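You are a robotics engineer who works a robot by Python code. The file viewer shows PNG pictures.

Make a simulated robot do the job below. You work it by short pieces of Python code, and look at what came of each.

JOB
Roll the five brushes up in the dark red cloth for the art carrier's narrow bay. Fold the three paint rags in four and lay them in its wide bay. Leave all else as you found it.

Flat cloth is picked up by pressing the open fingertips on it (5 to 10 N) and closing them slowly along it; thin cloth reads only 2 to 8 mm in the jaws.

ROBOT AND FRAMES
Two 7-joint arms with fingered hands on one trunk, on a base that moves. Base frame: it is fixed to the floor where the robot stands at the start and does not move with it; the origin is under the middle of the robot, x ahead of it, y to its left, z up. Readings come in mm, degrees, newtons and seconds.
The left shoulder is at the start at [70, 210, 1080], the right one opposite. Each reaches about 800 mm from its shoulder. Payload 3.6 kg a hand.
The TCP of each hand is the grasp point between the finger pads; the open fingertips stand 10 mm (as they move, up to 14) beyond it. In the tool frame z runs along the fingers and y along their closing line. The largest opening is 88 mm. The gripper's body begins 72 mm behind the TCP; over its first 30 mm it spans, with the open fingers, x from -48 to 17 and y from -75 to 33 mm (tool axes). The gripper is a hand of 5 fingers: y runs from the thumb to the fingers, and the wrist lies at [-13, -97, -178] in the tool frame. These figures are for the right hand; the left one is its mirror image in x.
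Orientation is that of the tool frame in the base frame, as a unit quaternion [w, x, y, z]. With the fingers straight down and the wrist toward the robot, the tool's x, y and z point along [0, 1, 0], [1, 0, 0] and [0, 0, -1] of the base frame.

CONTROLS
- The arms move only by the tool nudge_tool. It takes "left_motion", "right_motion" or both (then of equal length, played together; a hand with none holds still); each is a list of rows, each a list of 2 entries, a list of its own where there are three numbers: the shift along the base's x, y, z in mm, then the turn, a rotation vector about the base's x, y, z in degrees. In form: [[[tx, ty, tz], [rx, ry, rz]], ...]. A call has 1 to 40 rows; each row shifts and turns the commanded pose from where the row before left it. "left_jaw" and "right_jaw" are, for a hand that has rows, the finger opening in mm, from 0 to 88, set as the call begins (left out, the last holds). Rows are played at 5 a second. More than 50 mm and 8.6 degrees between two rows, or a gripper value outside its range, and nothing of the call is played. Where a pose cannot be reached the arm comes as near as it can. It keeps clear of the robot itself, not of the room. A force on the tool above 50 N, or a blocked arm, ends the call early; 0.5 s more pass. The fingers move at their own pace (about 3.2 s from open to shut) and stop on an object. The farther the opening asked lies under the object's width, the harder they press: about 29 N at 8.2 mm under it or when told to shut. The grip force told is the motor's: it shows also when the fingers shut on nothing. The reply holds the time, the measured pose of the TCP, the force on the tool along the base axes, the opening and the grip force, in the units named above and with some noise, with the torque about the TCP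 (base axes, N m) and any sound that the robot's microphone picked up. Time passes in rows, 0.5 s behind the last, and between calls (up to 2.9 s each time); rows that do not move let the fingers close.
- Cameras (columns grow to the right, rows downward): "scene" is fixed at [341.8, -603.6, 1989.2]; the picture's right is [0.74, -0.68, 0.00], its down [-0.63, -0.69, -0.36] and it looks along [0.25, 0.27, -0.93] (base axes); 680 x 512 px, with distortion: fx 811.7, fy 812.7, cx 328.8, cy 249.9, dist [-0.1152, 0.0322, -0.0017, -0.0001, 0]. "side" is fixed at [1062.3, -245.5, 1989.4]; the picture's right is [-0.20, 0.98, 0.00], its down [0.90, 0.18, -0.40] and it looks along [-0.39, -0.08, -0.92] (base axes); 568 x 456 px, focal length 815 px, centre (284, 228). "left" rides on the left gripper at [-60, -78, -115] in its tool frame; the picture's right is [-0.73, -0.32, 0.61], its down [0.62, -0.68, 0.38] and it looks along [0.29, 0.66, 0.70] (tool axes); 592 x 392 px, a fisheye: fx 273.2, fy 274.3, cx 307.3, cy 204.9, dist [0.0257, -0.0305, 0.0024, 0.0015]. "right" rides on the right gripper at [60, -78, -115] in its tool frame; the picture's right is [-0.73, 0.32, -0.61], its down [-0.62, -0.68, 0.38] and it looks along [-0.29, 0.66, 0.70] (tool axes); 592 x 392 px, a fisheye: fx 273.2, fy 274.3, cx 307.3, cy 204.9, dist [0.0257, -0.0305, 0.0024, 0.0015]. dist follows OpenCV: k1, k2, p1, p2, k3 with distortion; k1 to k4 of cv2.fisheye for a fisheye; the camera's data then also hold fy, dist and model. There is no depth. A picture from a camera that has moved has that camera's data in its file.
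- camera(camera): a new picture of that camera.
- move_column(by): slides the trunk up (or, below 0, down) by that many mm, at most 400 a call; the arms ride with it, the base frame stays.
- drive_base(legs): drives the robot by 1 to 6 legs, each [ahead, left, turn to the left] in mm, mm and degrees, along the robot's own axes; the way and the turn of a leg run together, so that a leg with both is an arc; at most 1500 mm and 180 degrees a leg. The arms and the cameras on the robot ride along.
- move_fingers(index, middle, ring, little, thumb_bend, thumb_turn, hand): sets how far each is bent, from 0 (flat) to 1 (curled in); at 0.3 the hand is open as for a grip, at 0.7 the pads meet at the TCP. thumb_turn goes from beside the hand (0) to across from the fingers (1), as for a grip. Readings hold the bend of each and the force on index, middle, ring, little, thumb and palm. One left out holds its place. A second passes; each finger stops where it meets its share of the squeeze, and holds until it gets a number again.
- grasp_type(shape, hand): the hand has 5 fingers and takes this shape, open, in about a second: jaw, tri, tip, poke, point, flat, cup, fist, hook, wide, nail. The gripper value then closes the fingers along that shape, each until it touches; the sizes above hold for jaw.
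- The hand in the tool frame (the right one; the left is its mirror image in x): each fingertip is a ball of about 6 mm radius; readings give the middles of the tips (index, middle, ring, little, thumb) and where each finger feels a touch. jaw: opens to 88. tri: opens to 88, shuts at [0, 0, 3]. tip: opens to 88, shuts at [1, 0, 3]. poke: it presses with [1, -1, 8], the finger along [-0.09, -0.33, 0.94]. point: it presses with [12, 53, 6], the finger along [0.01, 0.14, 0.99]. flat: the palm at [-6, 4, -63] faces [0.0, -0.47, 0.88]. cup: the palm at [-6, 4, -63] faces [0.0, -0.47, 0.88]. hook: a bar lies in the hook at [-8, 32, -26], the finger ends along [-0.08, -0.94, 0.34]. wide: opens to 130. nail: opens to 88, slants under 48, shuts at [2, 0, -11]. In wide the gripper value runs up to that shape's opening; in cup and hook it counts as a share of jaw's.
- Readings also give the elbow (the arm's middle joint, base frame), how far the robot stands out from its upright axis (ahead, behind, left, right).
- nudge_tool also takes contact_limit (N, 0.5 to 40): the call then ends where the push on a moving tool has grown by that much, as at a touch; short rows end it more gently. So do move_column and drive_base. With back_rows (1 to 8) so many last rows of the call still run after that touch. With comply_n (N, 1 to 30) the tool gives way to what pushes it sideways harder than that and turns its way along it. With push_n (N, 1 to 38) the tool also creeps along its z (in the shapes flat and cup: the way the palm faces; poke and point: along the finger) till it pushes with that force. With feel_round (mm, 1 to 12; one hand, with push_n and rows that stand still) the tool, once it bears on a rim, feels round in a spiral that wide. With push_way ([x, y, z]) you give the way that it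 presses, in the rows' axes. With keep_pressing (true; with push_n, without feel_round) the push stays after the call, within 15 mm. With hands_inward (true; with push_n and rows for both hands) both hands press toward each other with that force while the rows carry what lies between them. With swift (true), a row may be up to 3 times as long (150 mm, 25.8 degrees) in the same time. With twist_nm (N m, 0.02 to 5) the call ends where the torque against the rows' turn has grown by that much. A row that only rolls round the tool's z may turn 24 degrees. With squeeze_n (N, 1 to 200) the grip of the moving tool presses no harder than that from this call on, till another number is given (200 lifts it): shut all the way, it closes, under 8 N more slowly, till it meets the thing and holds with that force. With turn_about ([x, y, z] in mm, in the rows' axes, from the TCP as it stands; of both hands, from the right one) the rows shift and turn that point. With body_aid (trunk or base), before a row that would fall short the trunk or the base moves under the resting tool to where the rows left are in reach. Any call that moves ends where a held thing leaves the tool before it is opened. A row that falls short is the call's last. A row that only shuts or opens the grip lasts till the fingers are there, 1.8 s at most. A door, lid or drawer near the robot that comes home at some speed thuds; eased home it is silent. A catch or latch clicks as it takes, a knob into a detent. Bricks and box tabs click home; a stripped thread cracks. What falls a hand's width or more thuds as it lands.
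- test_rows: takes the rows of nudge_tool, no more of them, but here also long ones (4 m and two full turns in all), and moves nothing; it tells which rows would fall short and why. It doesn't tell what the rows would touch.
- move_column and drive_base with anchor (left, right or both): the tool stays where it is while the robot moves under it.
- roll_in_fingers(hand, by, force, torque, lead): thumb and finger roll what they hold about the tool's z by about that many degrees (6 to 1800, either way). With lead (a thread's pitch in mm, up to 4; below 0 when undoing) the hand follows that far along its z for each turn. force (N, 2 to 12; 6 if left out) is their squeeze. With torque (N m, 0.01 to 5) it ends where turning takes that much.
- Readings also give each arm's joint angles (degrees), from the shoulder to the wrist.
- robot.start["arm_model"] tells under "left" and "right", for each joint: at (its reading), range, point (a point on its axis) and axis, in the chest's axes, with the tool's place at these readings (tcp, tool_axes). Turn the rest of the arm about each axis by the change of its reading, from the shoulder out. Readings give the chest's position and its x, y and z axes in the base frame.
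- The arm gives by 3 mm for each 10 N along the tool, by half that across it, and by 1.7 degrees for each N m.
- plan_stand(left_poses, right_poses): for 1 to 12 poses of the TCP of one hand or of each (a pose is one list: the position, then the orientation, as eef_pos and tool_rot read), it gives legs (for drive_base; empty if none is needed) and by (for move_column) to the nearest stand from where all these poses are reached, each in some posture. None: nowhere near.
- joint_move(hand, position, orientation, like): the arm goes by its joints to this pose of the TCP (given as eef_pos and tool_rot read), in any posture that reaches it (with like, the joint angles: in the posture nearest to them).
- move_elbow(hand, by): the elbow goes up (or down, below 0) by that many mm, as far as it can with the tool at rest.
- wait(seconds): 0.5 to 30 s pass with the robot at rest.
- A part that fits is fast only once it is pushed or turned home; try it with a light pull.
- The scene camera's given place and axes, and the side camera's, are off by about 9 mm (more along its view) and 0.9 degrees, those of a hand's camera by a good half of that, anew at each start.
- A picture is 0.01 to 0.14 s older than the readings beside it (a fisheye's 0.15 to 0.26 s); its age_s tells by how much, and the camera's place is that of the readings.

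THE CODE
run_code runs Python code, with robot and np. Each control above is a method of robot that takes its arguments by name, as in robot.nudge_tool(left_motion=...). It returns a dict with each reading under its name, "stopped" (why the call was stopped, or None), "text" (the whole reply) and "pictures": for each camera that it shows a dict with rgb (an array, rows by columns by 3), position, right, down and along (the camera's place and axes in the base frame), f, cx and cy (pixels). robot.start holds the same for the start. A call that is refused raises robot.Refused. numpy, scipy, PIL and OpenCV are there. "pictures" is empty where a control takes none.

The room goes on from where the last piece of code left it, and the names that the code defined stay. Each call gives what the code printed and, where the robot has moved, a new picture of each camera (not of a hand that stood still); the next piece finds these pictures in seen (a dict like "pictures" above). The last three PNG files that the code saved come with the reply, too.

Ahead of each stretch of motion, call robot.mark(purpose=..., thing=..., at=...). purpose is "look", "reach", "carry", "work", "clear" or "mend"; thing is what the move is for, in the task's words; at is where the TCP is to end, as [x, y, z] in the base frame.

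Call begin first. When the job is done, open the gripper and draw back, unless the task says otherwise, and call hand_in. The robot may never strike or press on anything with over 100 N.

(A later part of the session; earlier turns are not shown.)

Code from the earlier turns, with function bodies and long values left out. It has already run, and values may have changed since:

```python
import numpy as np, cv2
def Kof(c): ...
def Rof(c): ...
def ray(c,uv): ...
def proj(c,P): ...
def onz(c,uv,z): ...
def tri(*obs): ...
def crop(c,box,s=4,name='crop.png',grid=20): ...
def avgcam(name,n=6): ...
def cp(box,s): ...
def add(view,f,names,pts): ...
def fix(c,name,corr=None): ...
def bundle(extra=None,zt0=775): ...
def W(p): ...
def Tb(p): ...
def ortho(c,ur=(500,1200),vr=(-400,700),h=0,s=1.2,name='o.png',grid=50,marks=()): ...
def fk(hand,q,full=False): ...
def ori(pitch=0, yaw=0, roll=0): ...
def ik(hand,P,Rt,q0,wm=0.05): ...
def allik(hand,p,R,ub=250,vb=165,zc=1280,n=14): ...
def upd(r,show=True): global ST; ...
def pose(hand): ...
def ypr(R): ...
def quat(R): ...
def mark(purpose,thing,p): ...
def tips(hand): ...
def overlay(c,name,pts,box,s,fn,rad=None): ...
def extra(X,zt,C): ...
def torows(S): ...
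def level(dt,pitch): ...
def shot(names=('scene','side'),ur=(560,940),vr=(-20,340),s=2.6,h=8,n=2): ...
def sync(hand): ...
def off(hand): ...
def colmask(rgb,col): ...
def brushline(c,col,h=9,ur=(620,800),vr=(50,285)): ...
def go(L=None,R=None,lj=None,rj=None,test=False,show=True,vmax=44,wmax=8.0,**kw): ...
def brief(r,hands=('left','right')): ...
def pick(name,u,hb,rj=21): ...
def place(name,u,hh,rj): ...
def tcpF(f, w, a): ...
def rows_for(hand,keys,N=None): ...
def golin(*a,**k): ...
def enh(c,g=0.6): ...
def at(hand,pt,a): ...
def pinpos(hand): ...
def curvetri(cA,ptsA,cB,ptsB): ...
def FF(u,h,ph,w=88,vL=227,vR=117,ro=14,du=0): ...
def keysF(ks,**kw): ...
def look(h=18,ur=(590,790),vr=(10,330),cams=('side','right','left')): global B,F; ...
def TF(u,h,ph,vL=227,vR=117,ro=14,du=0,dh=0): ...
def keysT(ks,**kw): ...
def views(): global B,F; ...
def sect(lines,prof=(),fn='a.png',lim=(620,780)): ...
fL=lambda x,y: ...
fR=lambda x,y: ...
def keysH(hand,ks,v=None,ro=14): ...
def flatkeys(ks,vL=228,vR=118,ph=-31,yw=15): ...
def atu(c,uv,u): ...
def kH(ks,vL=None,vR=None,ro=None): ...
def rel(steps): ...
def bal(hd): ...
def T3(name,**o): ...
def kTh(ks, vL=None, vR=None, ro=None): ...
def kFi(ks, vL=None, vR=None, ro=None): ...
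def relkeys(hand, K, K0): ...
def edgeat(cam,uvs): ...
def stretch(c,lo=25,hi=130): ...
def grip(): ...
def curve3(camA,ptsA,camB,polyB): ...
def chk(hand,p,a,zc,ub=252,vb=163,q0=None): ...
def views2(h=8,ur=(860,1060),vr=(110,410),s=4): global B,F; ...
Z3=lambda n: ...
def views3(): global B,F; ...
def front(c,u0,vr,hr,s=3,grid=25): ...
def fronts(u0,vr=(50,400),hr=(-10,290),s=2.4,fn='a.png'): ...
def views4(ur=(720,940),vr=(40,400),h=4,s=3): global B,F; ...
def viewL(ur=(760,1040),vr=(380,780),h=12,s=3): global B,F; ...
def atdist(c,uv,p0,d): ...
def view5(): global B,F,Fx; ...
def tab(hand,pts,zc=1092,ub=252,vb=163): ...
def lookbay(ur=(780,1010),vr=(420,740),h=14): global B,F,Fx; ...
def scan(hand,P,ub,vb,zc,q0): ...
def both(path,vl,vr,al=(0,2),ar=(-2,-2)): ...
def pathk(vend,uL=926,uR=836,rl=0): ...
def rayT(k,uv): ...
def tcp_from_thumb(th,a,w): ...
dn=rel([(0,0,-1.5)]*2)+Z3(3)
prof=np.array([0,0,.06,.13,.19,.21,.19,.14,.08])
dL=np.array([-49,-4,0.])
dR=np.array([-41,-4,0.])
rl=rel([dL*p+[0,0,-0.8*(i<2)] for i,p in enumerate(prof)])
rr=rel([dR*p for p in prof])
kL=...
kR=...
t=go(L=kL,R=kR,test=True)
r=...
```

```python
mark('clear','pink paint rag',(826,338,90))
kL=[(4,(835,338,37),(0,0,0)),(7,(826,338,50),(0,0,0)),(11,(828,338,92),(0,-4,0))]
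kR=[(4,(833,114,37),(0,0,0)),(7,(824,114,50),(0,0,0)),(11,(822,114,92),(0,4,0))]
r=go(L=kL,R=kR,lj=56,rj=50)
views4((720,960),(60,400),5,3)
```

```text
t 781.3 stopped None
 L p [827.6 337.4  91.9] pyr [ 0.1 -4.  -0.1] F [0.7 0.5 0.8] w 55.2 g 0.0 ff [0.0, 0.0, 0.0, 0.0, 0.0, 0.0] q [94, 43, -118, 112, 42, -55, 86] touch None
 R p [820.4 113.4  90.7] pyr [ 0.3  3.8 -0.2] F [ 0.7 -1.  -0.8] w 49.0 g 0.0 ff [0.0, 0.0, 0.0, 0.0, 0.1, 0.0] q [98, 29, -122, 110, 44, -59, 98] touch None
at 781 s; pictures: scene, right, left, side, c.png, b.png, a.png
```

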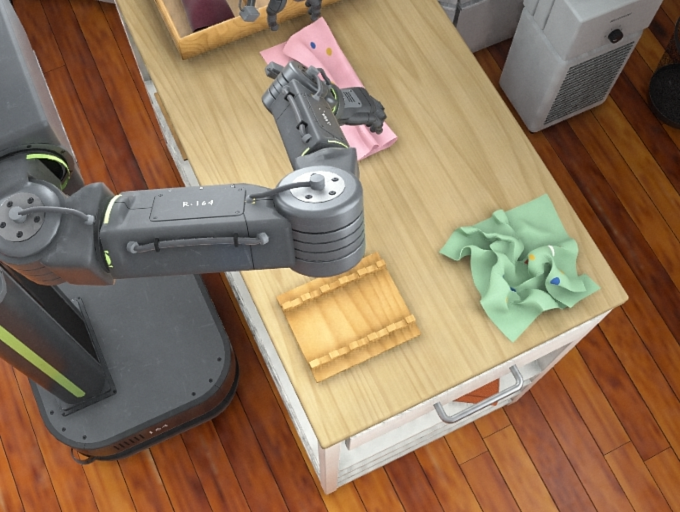

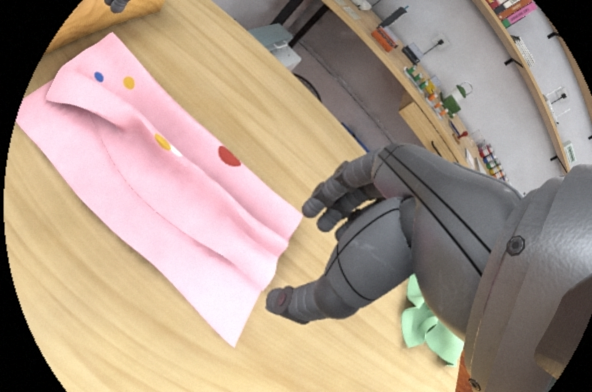

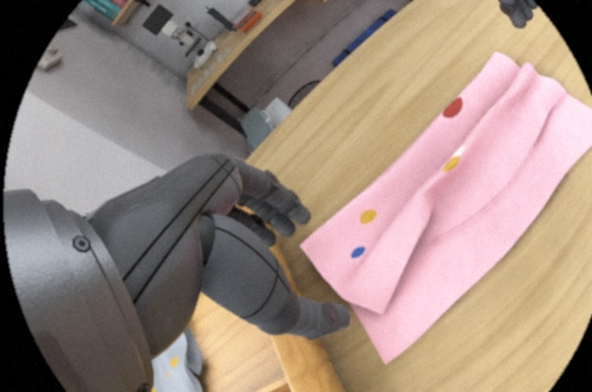

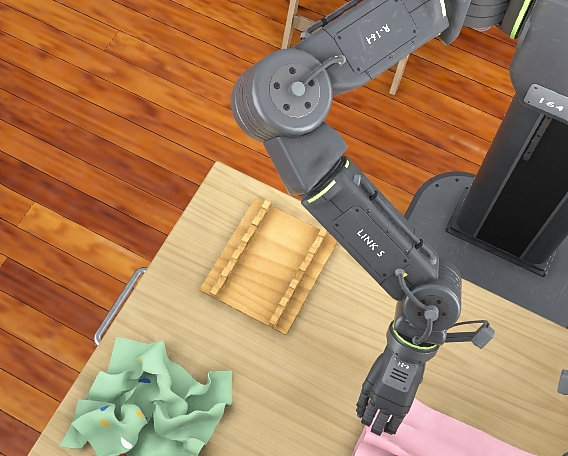

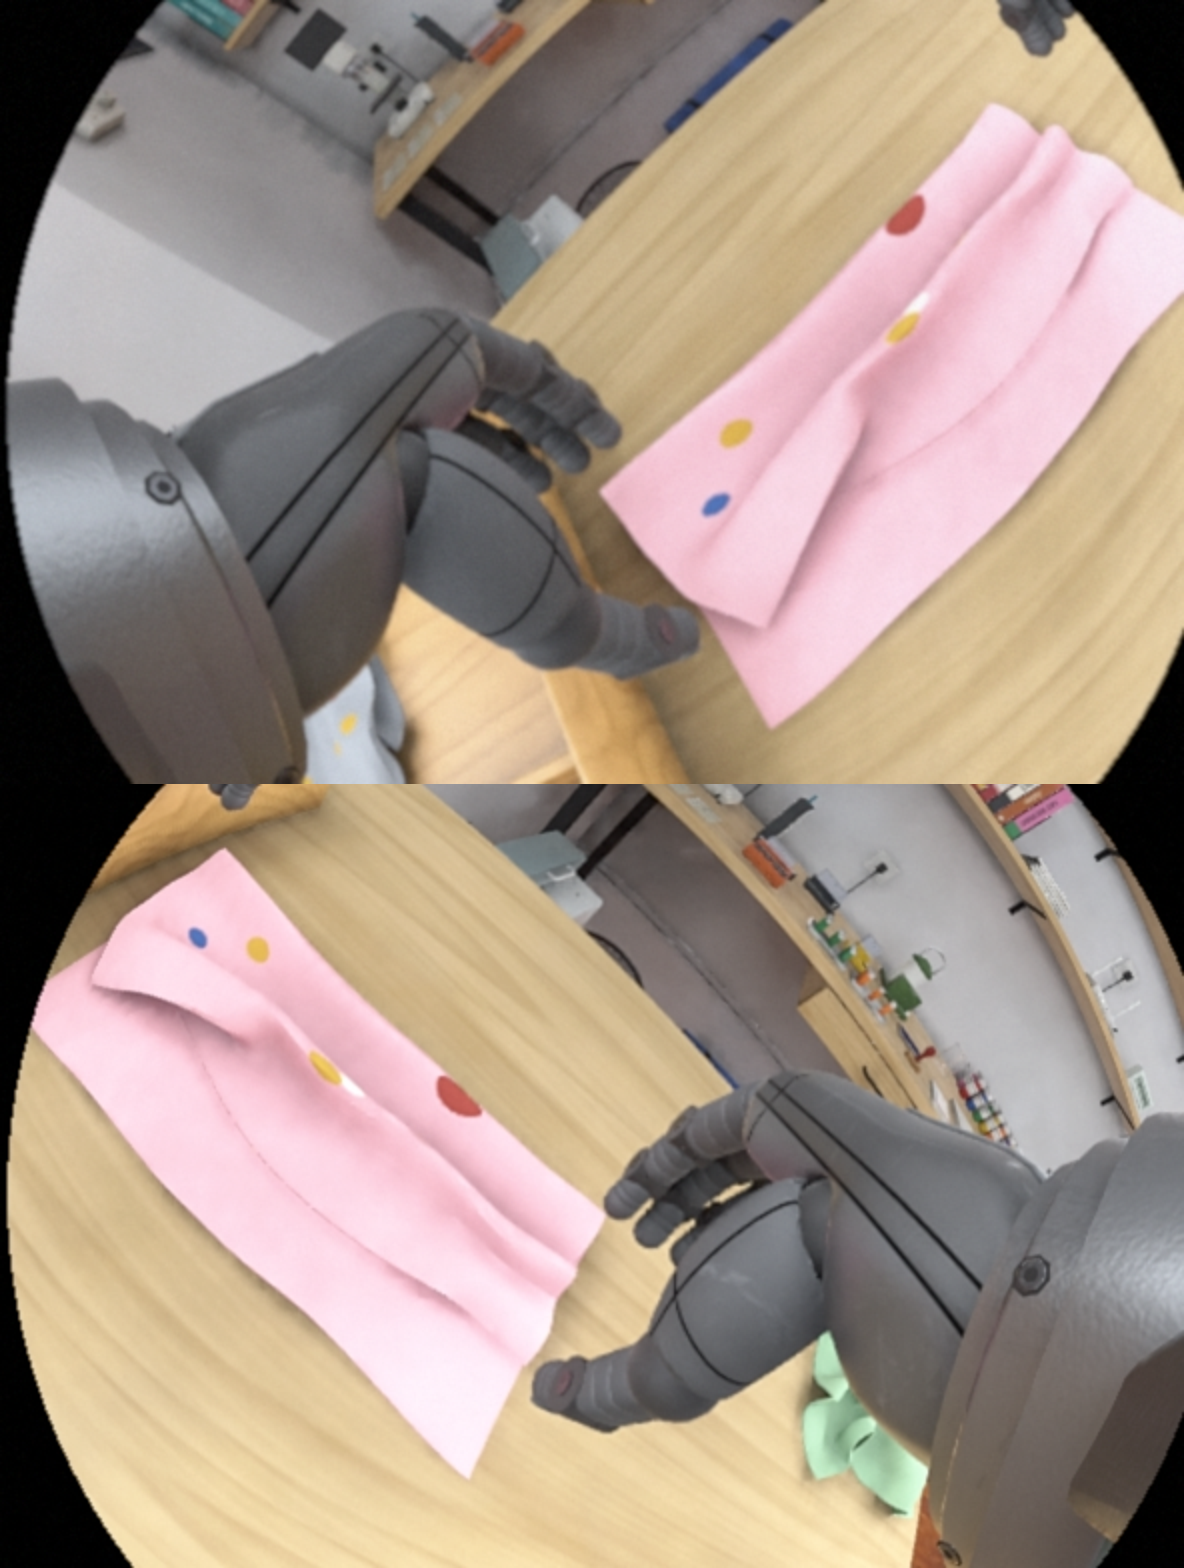

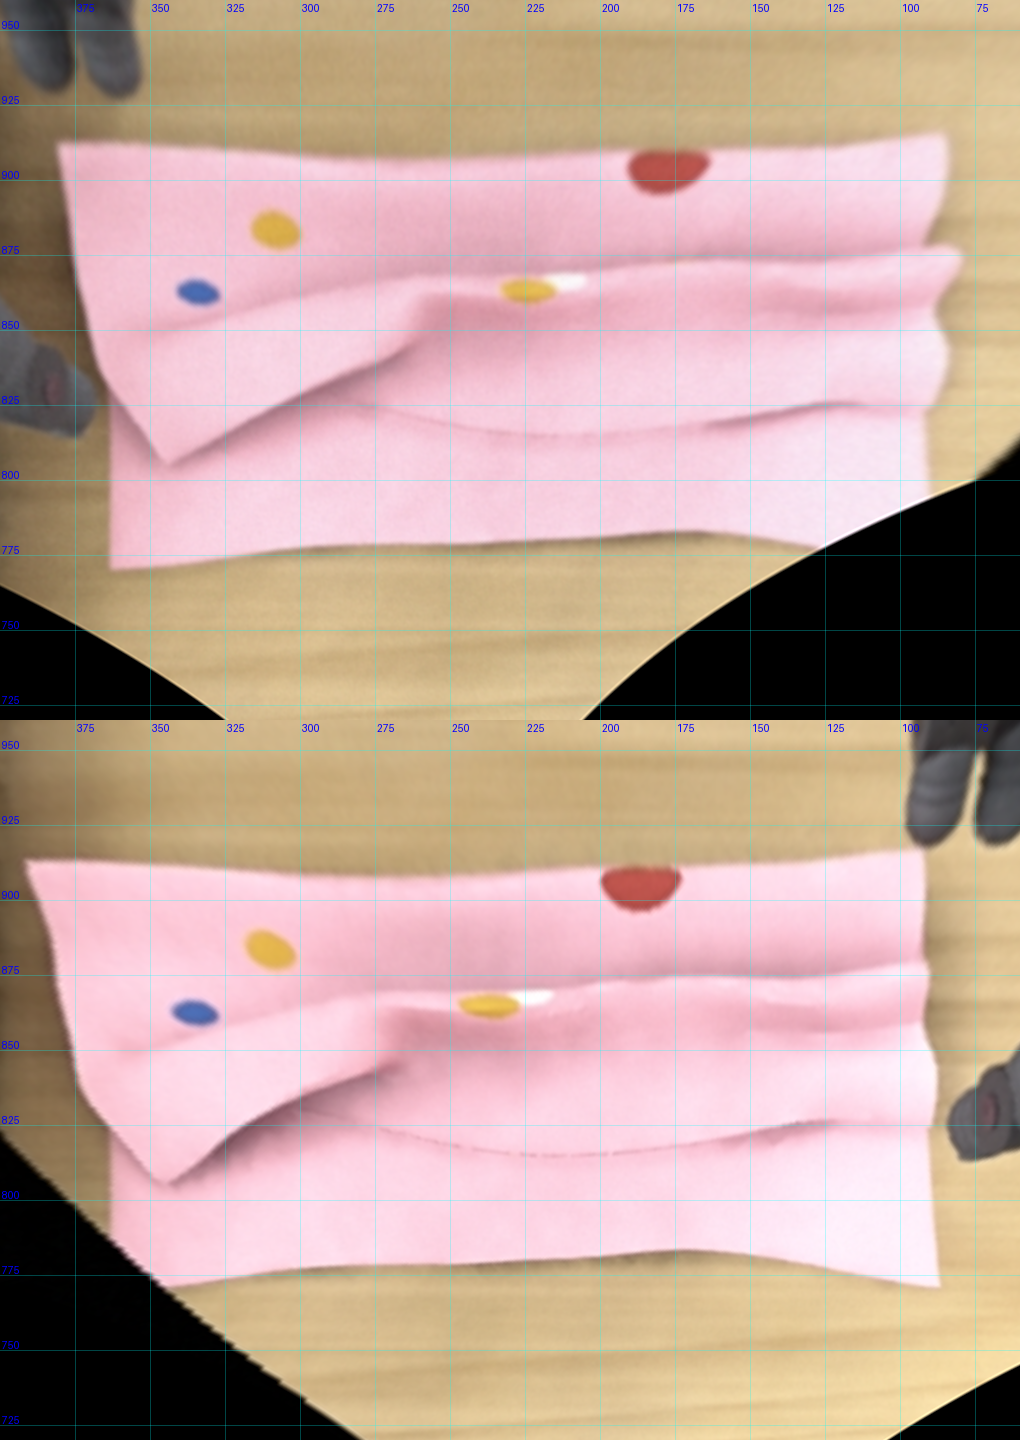

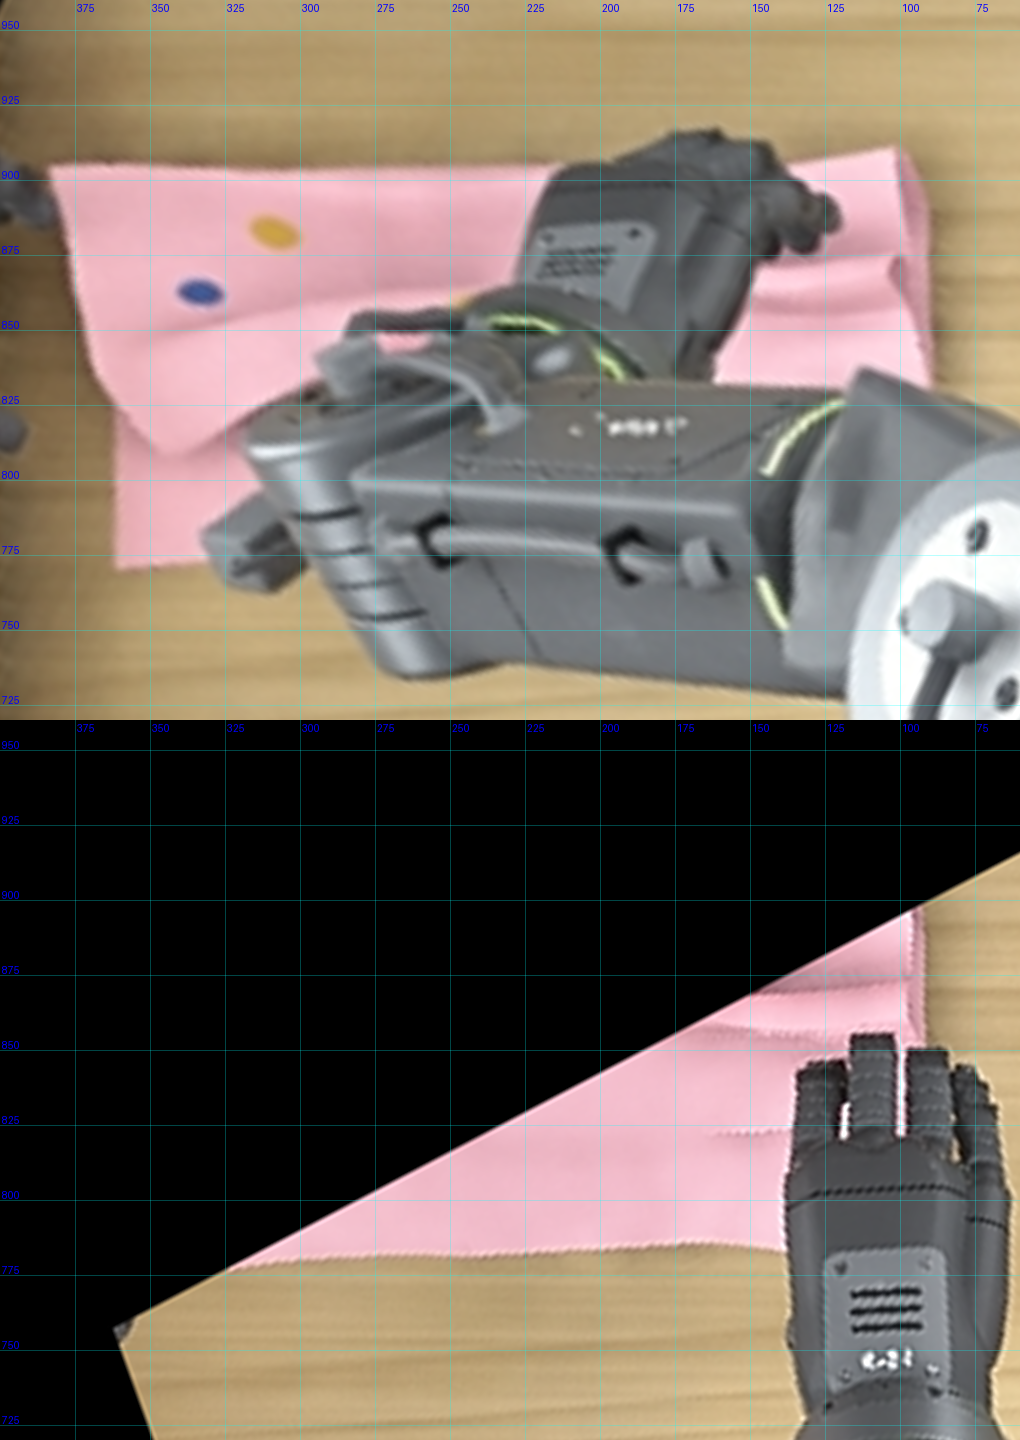

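```python
mark('mend','pink paint rag',(888,340,16))
kL=[(4,(872,339,70),(0,-2,0)),(7,(897,340,42),(0,0,0)),(10,(889,340,21),(1.5,0,0))]
kR=[(4,(878,124,70),(0,2,0)),(7,(908,130,36),(0,0,0)),(10,(890,130,21),(1.5,0,0))]
t=go(L=kL,R=kR,test=True)
if 'every row' in t['text']:
    r=go(L=kL,R=kR,lj=42,rj=42)
    dn=rel([(0,0,-1.5)]*2)+Z3(3)
    r=robot.nudge_tool(left_motion=dn,right_motion=dn,push_n=5,push_way=[0,0,-1]); upd(r); sync('left'); sync('right')
print(tips('left').round(1),tips('right').round(1))
views4((740,960),(60,400),8,3)
```

```text
10 every row is in reach
left fingertips at the last pose, as now bent (base frame): [[980.0, 45.0, 813.0], [985.0, 59.0, 813.0], [989.0, 72.0, 816.0], [992.0, 84.0, 826.0], [916.0, 71.0, 816.0]]
right fingertips at the last pose, as now bent (base frame): [[918.0, -145.0, 812.0], [914.0, -158.0, 812.0], [910.0, -172.0, 815.0], [908.0, -184.0, 825.0], [856.0, -131.0, 815.0]]
t 783.8 stopped None
 L p [888.6 339.4  20.6] pyr [ 1.5 -0.1 -0.1] F [ 0.8 -0.3  0.7] w 41.5 g 0.1 ff [0.0, 0.0, 0.0, 0.0, 0.1, 0.0] q [84, 33, -118, 88, 43, -47, 84] touch None
 R p [888.9 129.2  20.3] pyr [ 1.6  0.1 -0.2] F [ 0.9 -0.  -0.1] w 41.8 g 0.1 ff [0.1, 0.0, 0.0, 0.1, 0.0, 0.0] q [87, 18, -122, 83, 47, -50, 92] touch None
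t 785.3 stopped None
 L p [888.6 340.   15.6] pyr [ 1.5 -0.1 -0.2] F [0.5 0.4 1. ] w 41.5 g 0.0 ff [0.0, 0.1, 0.0, 0.0, 0.0, 0.1] q [84, 33, -118, 88, 43, -46, 84] touch None
 R p [888.5 129.4  14.8] pyr [ 1.9  0.1 -0.2] F [ 0.4 -0.2  6.6] w 42.2 g 0.0 ff [0.4, 0.5, 0.2, 0.1, 0.0, 0.0] q [86, 18, -122, 82, 47, -49, 92] touch [[8.0, 27.9, 9.9], [-6.5, 26.5, 9.9], None, None, None]
[[916.1 334.7  12.4]
 [914.6 348.8  11.3]
 [916.7 362.5  14. ]
 [917.9 375.6  24.6]
 [860.  339.9  12.8]] [[914.9 134.8  11.6]
 [915.6 120.6  11.2]
 [915.6 106.1  15. ]
 [917.   94.9  23.6]
 [860.8 129.1  13.3]]
at 785 s; pictures: scene, right, left, side, c.png, b.png, a.png
```

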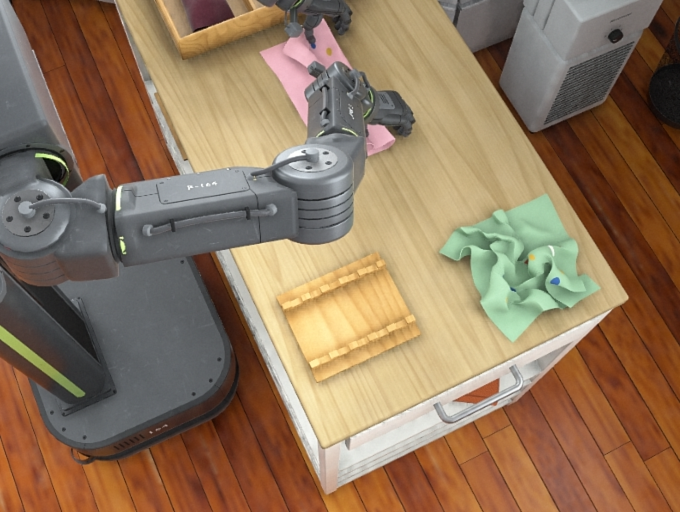

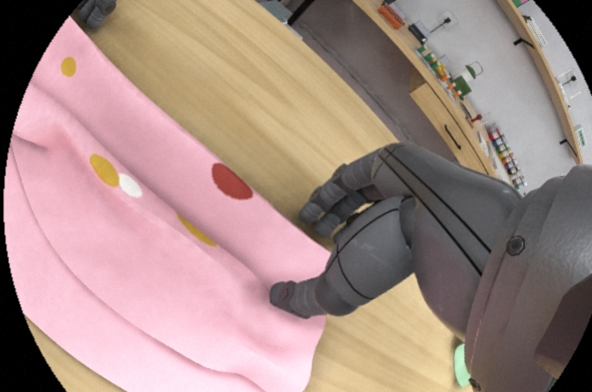

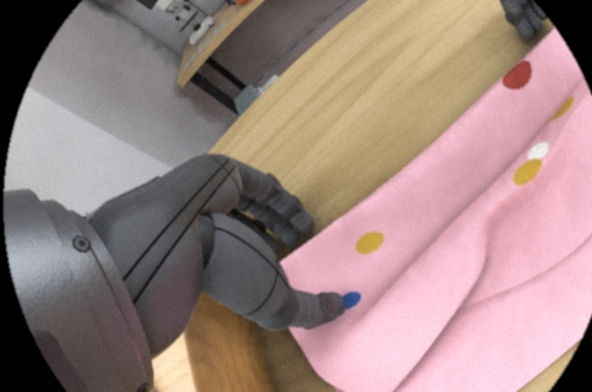

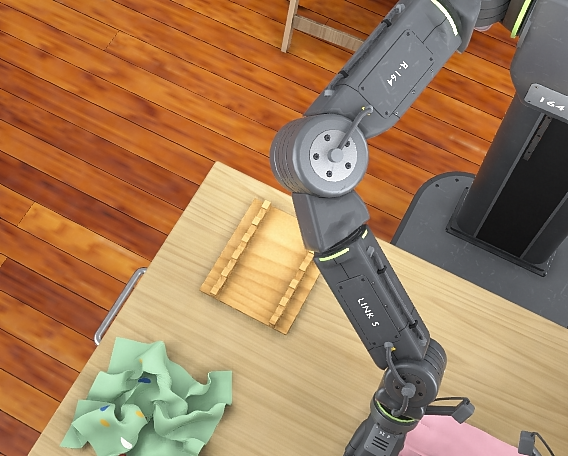

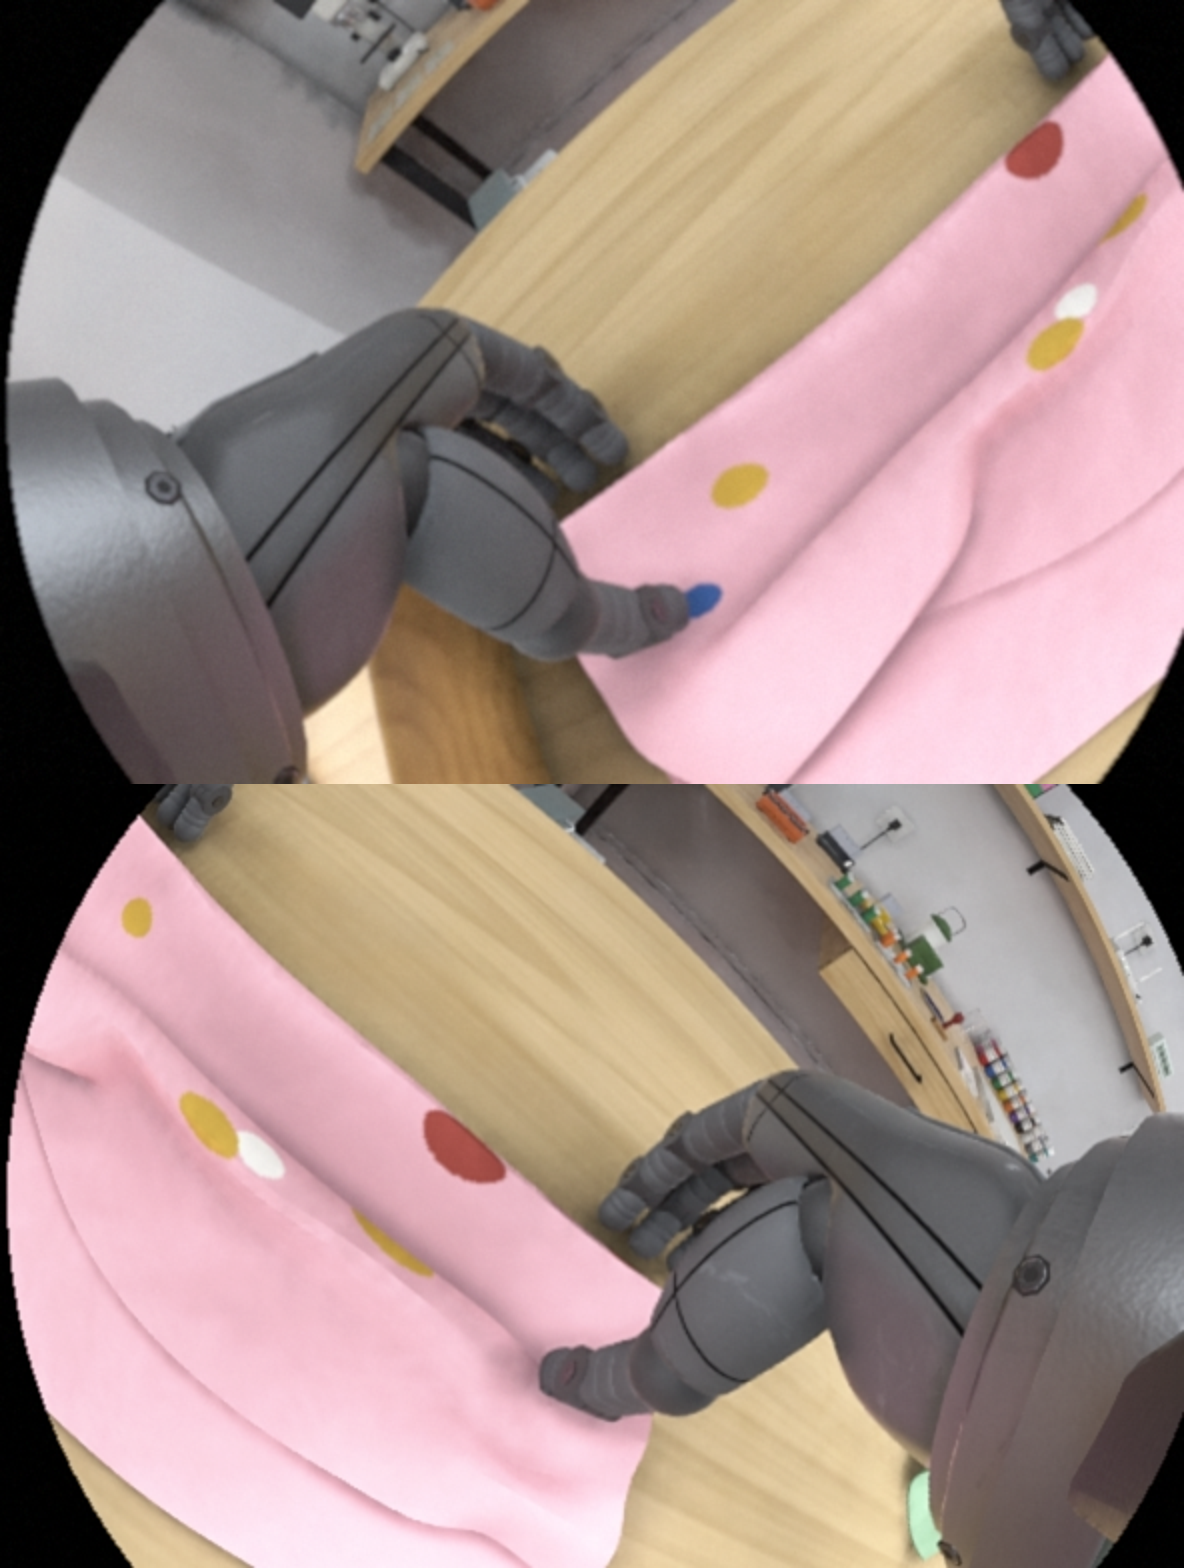

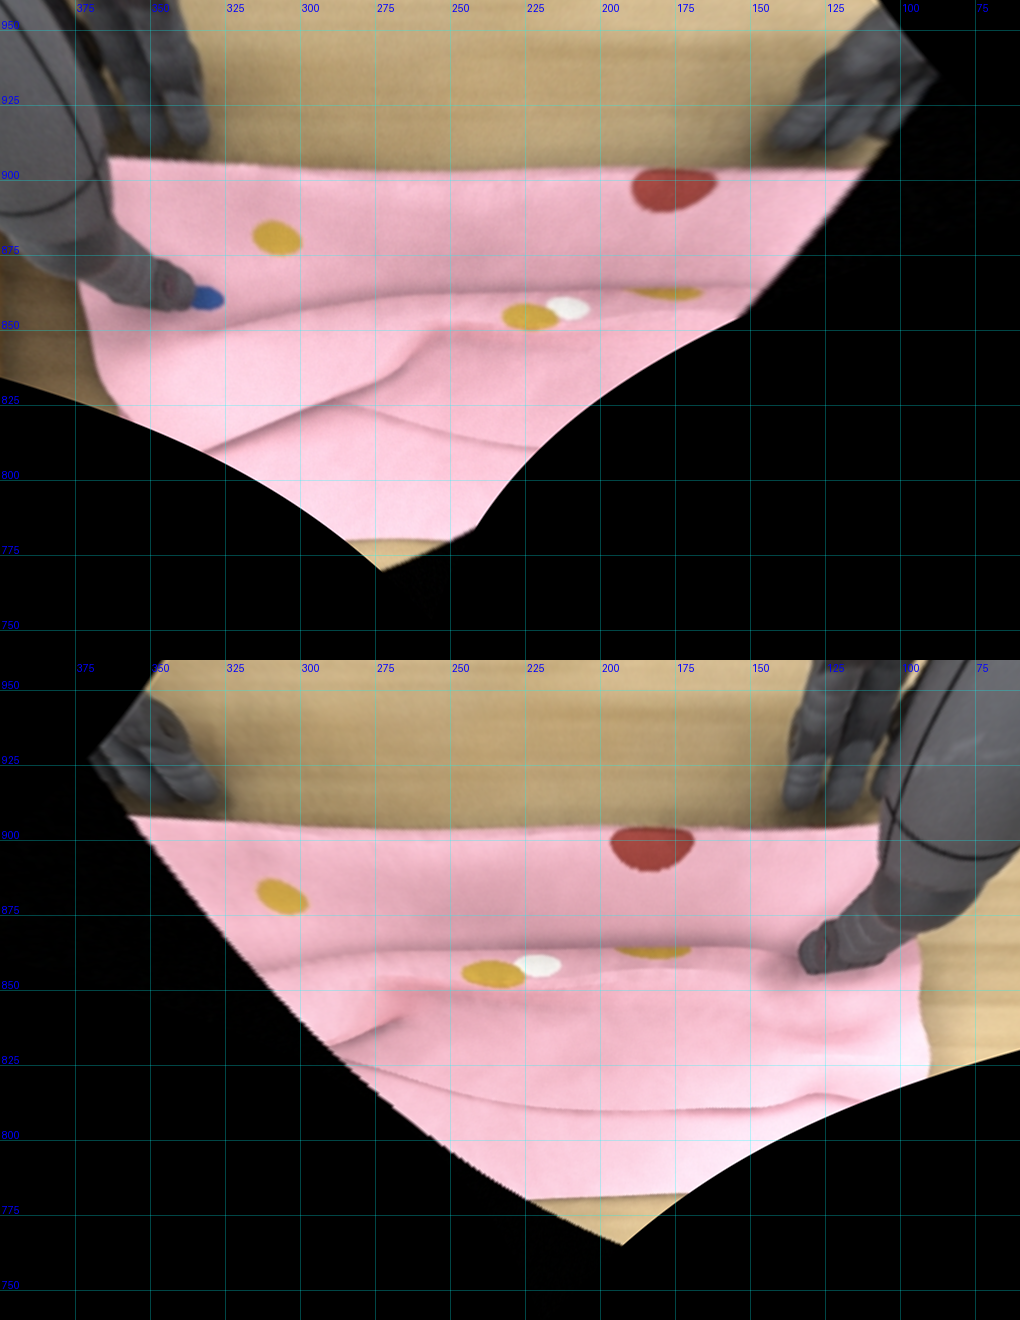

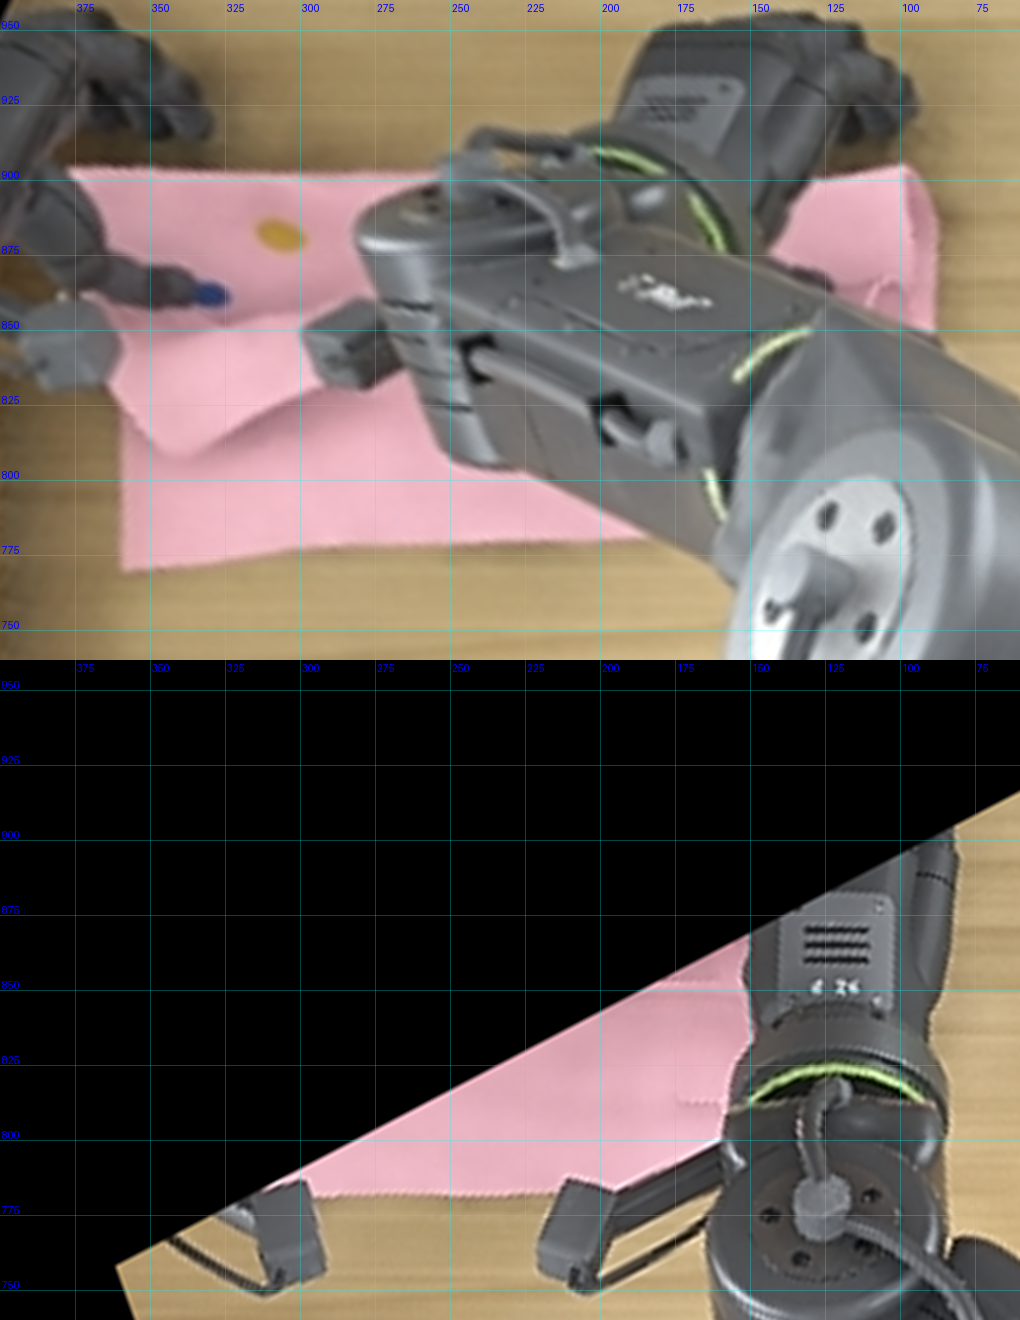

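```python
mark('mend','pink paint rag',(888,340,15))
r=robot.nudge_tool(left_motion=rel([(0,0,-0.9)])+Z3(5),right_motion=Z3(6),left_jaw=18,right_jaw=18,push_n=5,push_way=[0,0,-1]); upd(r); sync('left'); sync('right')
print(tips('left').round(1),tips('right').round(1))
views3()
```

```text
t 788.3 stopped None
 L p [888.6 339.6  14.4] pyr [ 1.4 -0.1 -0.2] F [1.5 0.4 4.9] w 7.7 g 0.8 ff [0.7, 0.1, 0.0, 0.0, 0.0, 0.0] q [83, 33, -117, 87, 42, -46, 84] touch [[-8.0, 8.1, 9.6], None, None, None, None]
 R p [889.2 130.   13.8] pyr [ 1.6  0.1 -0.2] F [ 1.  -0.4  5.6] w 8.9 g 0.6 ff [2.3, 0.7, 0.0, 0.0, 0.1, 0.0] q [86, 18, -122, 82, 47, -49, 92] touch [[8.0, 8.8, 9.5], [-6.0, 8.4, 10.5], None, None, None]
[[898.3 334.8  11.4]
 [897.5 348.   11.4]
 [892.1 363.   13.9]
 [894.8 374.3  23.9]
 [881.1 339.8  13.7]] [[898.5 135.4   9.9]
 [899.4 121.   10.6]
 [894.1 107.3  12.5]
 [896.2  94.1  23.5]
 [882.8 130.1  12.5]]
at 788 s; pictures: scene, right, left, side, c.png, a.png
```

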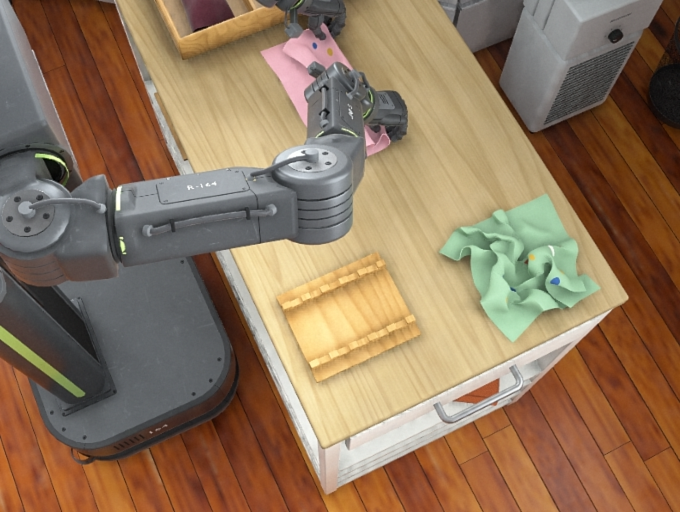

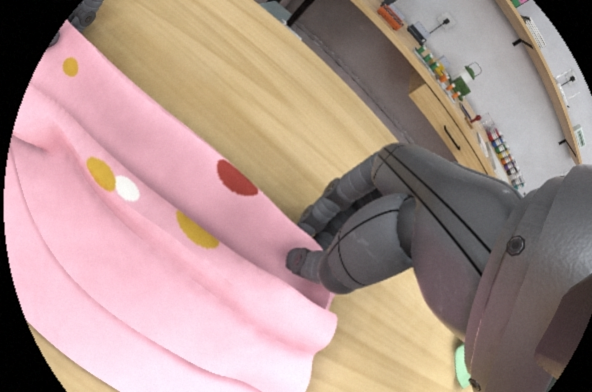

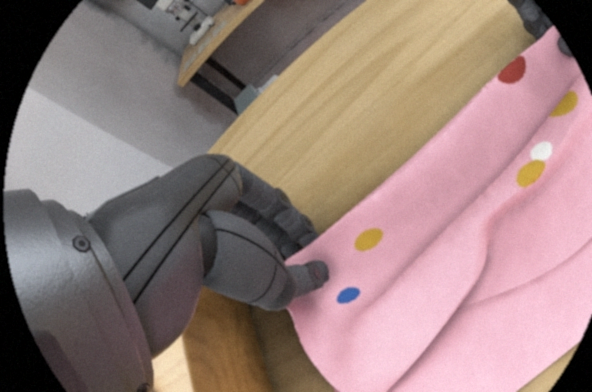

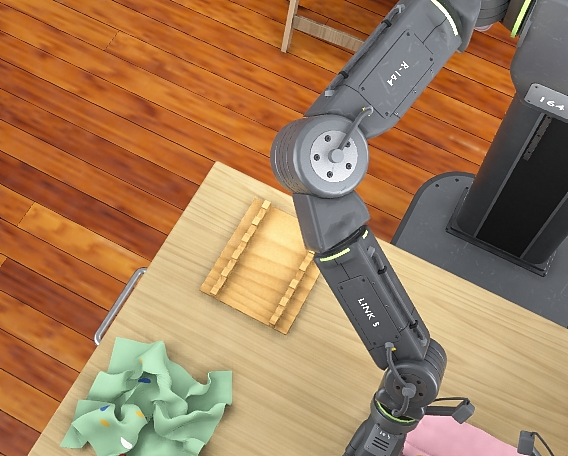

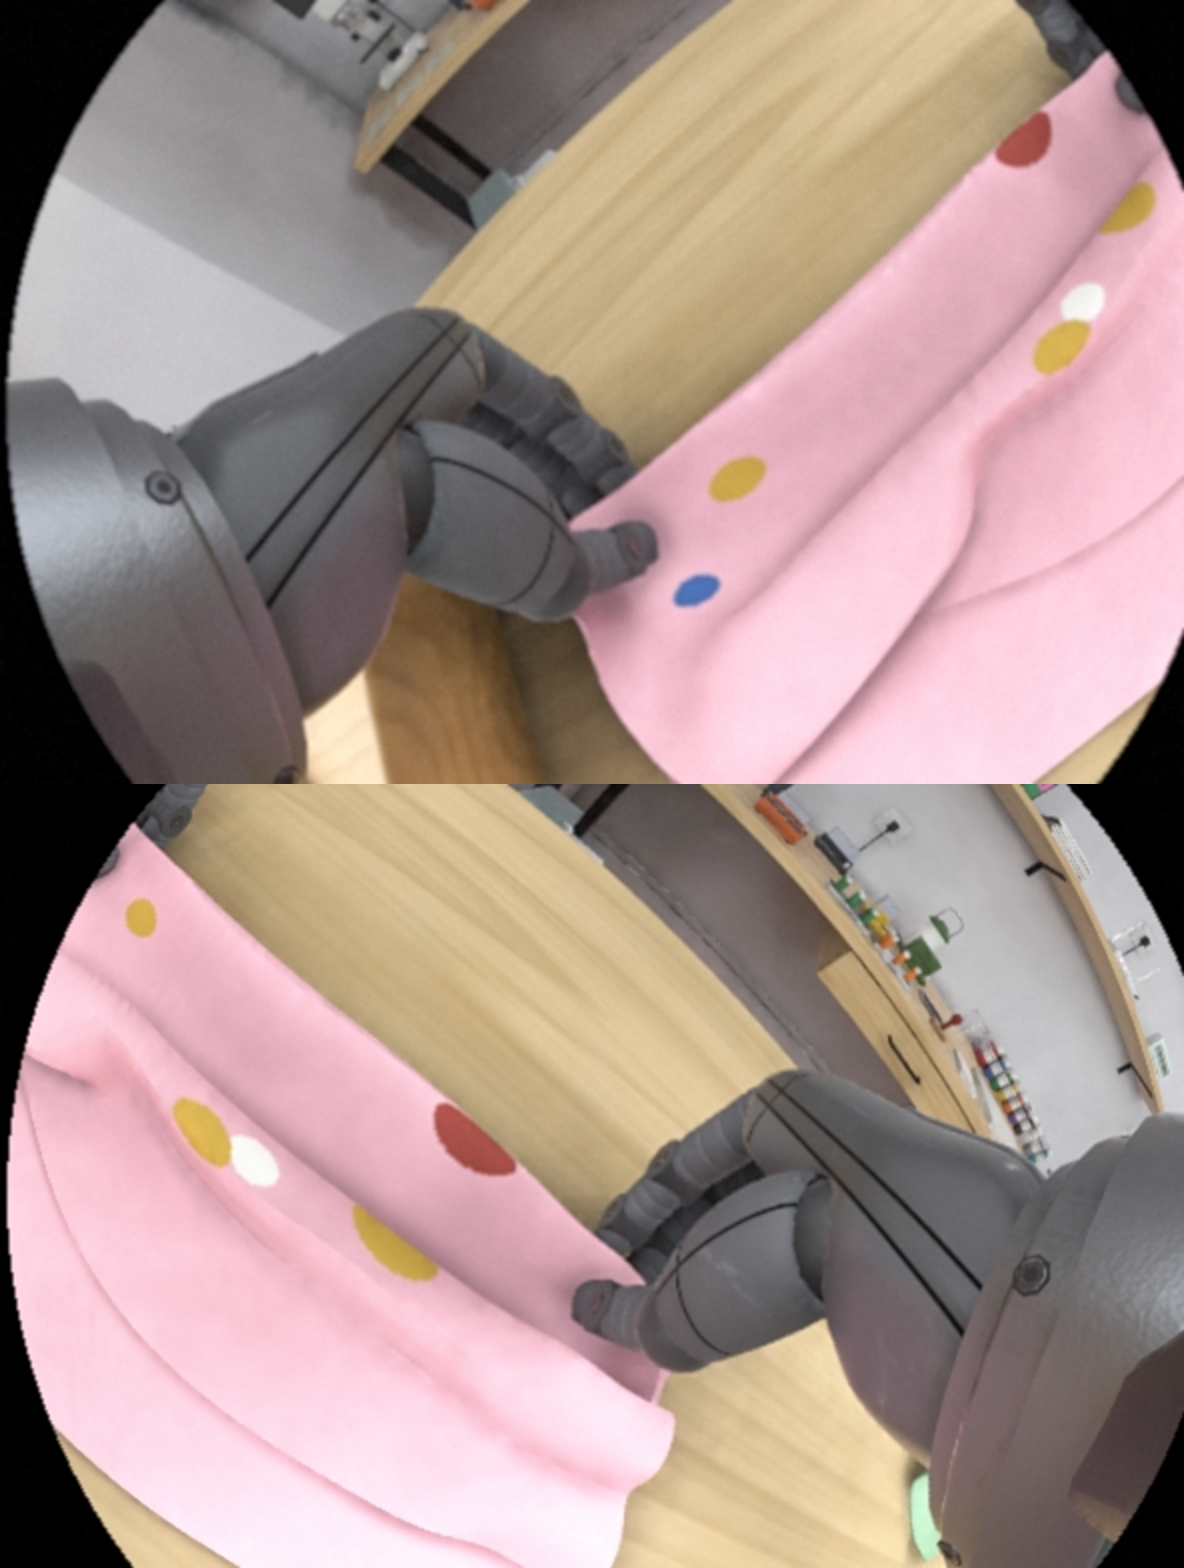

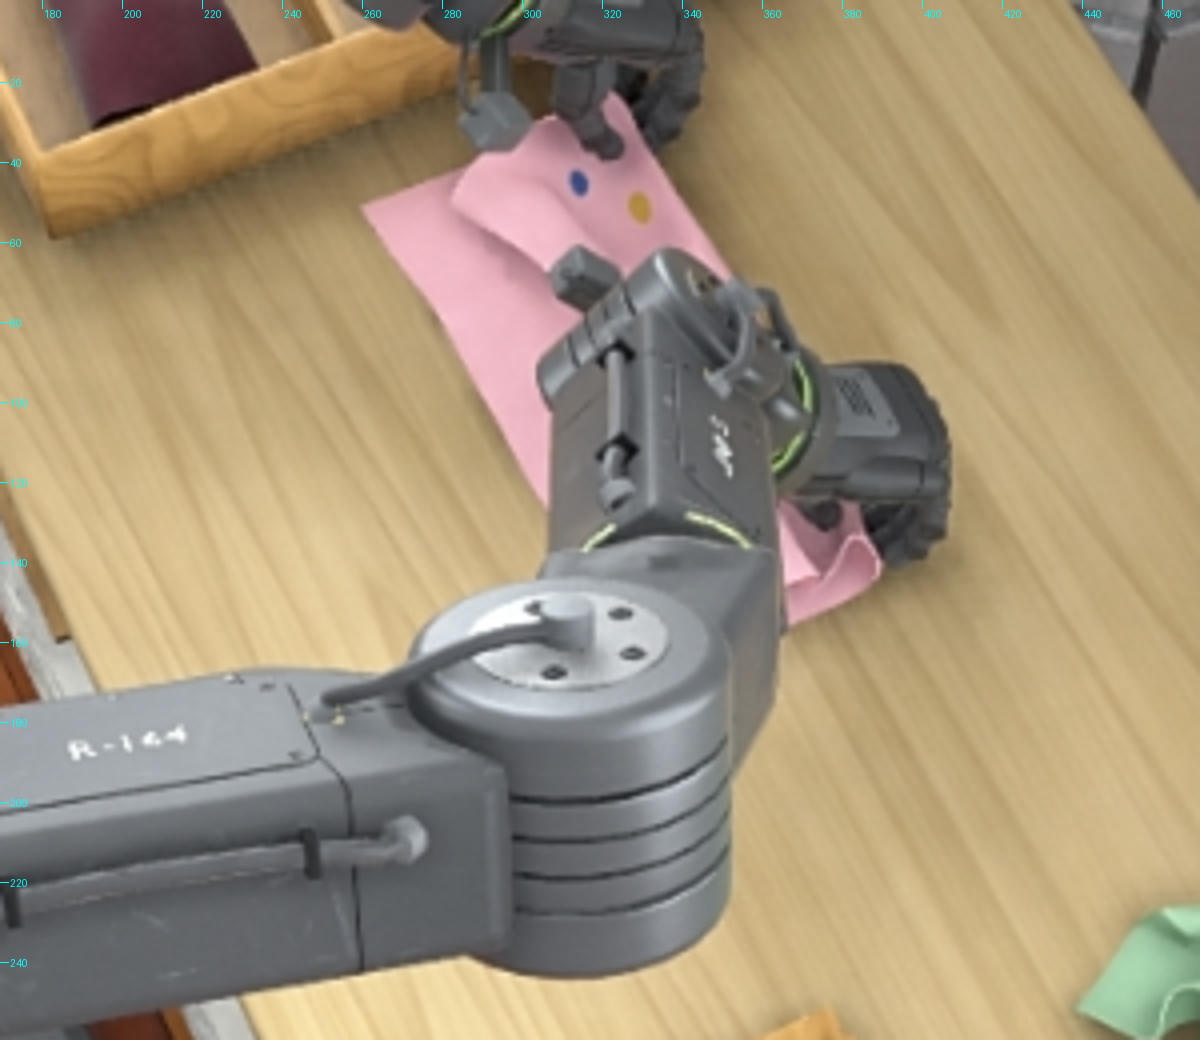

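```python
mark('mend','pink paint rag',(865,340,70))
up=rel([(0,0,1.0)])+Z3(3)
r=robot.nudge_tool(left_motion=up,right_motion=up,left_jaw=0,right_jaw=0); upd(r); sync('left'); sync('right')
kL=[(3,(885,340,32),(1,0,0)),(6,(868,339,70),(0,0,0))]; kR=[(3,(885,130,32),(1,0,0)),(6,(868,129,70),(0,0,0))]
r=go(L=kL,R=kR)
views3()
```

```text
t 789.7 stopped None
 L p [888.5 339.8  14.6] pyr [ 1.4 -0.1 -0.2] F [1.  0.1 4.4] w 1.2 g 29.0 ff [1.3, 0.0, 0.0, 0.0, 0.0, 0.1] q [83, 33, -117, 88, 42, -46, 84] touch [[-9.1, 9.1, 10.0], None, None, None, None]
 R p [888.5 129.9  13.9] pyr [ 1.6  0.1 -0.2] F [0.4 0.1 2. ] w 2.2 g 28.5 ff [2.3, 0.1, 0.1, 0.0, 0.0, 0.0] q [86, 18, -122, 82, 46, -49, 92] touch [[9.7, 8.0, 9.9], None, None, None, None]
t 791.6 stopped None
 L p [868.5 338.4  69.9] pyr [ 0.  -0.1  0.3] F [ 0.6 -0.3  0. ] w 1.2 g 29.4 ff [0.0, 0.1, 0.0, 0.1, 0.0, 0.0] q [89, 38, -115, 100, 43, -54, 85] touch None
 R p [868.7 128.1  69. ] pyr [ 0.3  0.1 -0. ] F [ 1.  -0.2 -1.3] w 2.2 g 28.6 ff [0.0, 0.0, 0.0, 0.1, 0.0, 0.1] q [92, 23, -119, 95, 46, -56, 94] touch None
at 792 s; pictures: scene, right, left, side, c.png, a.png
```

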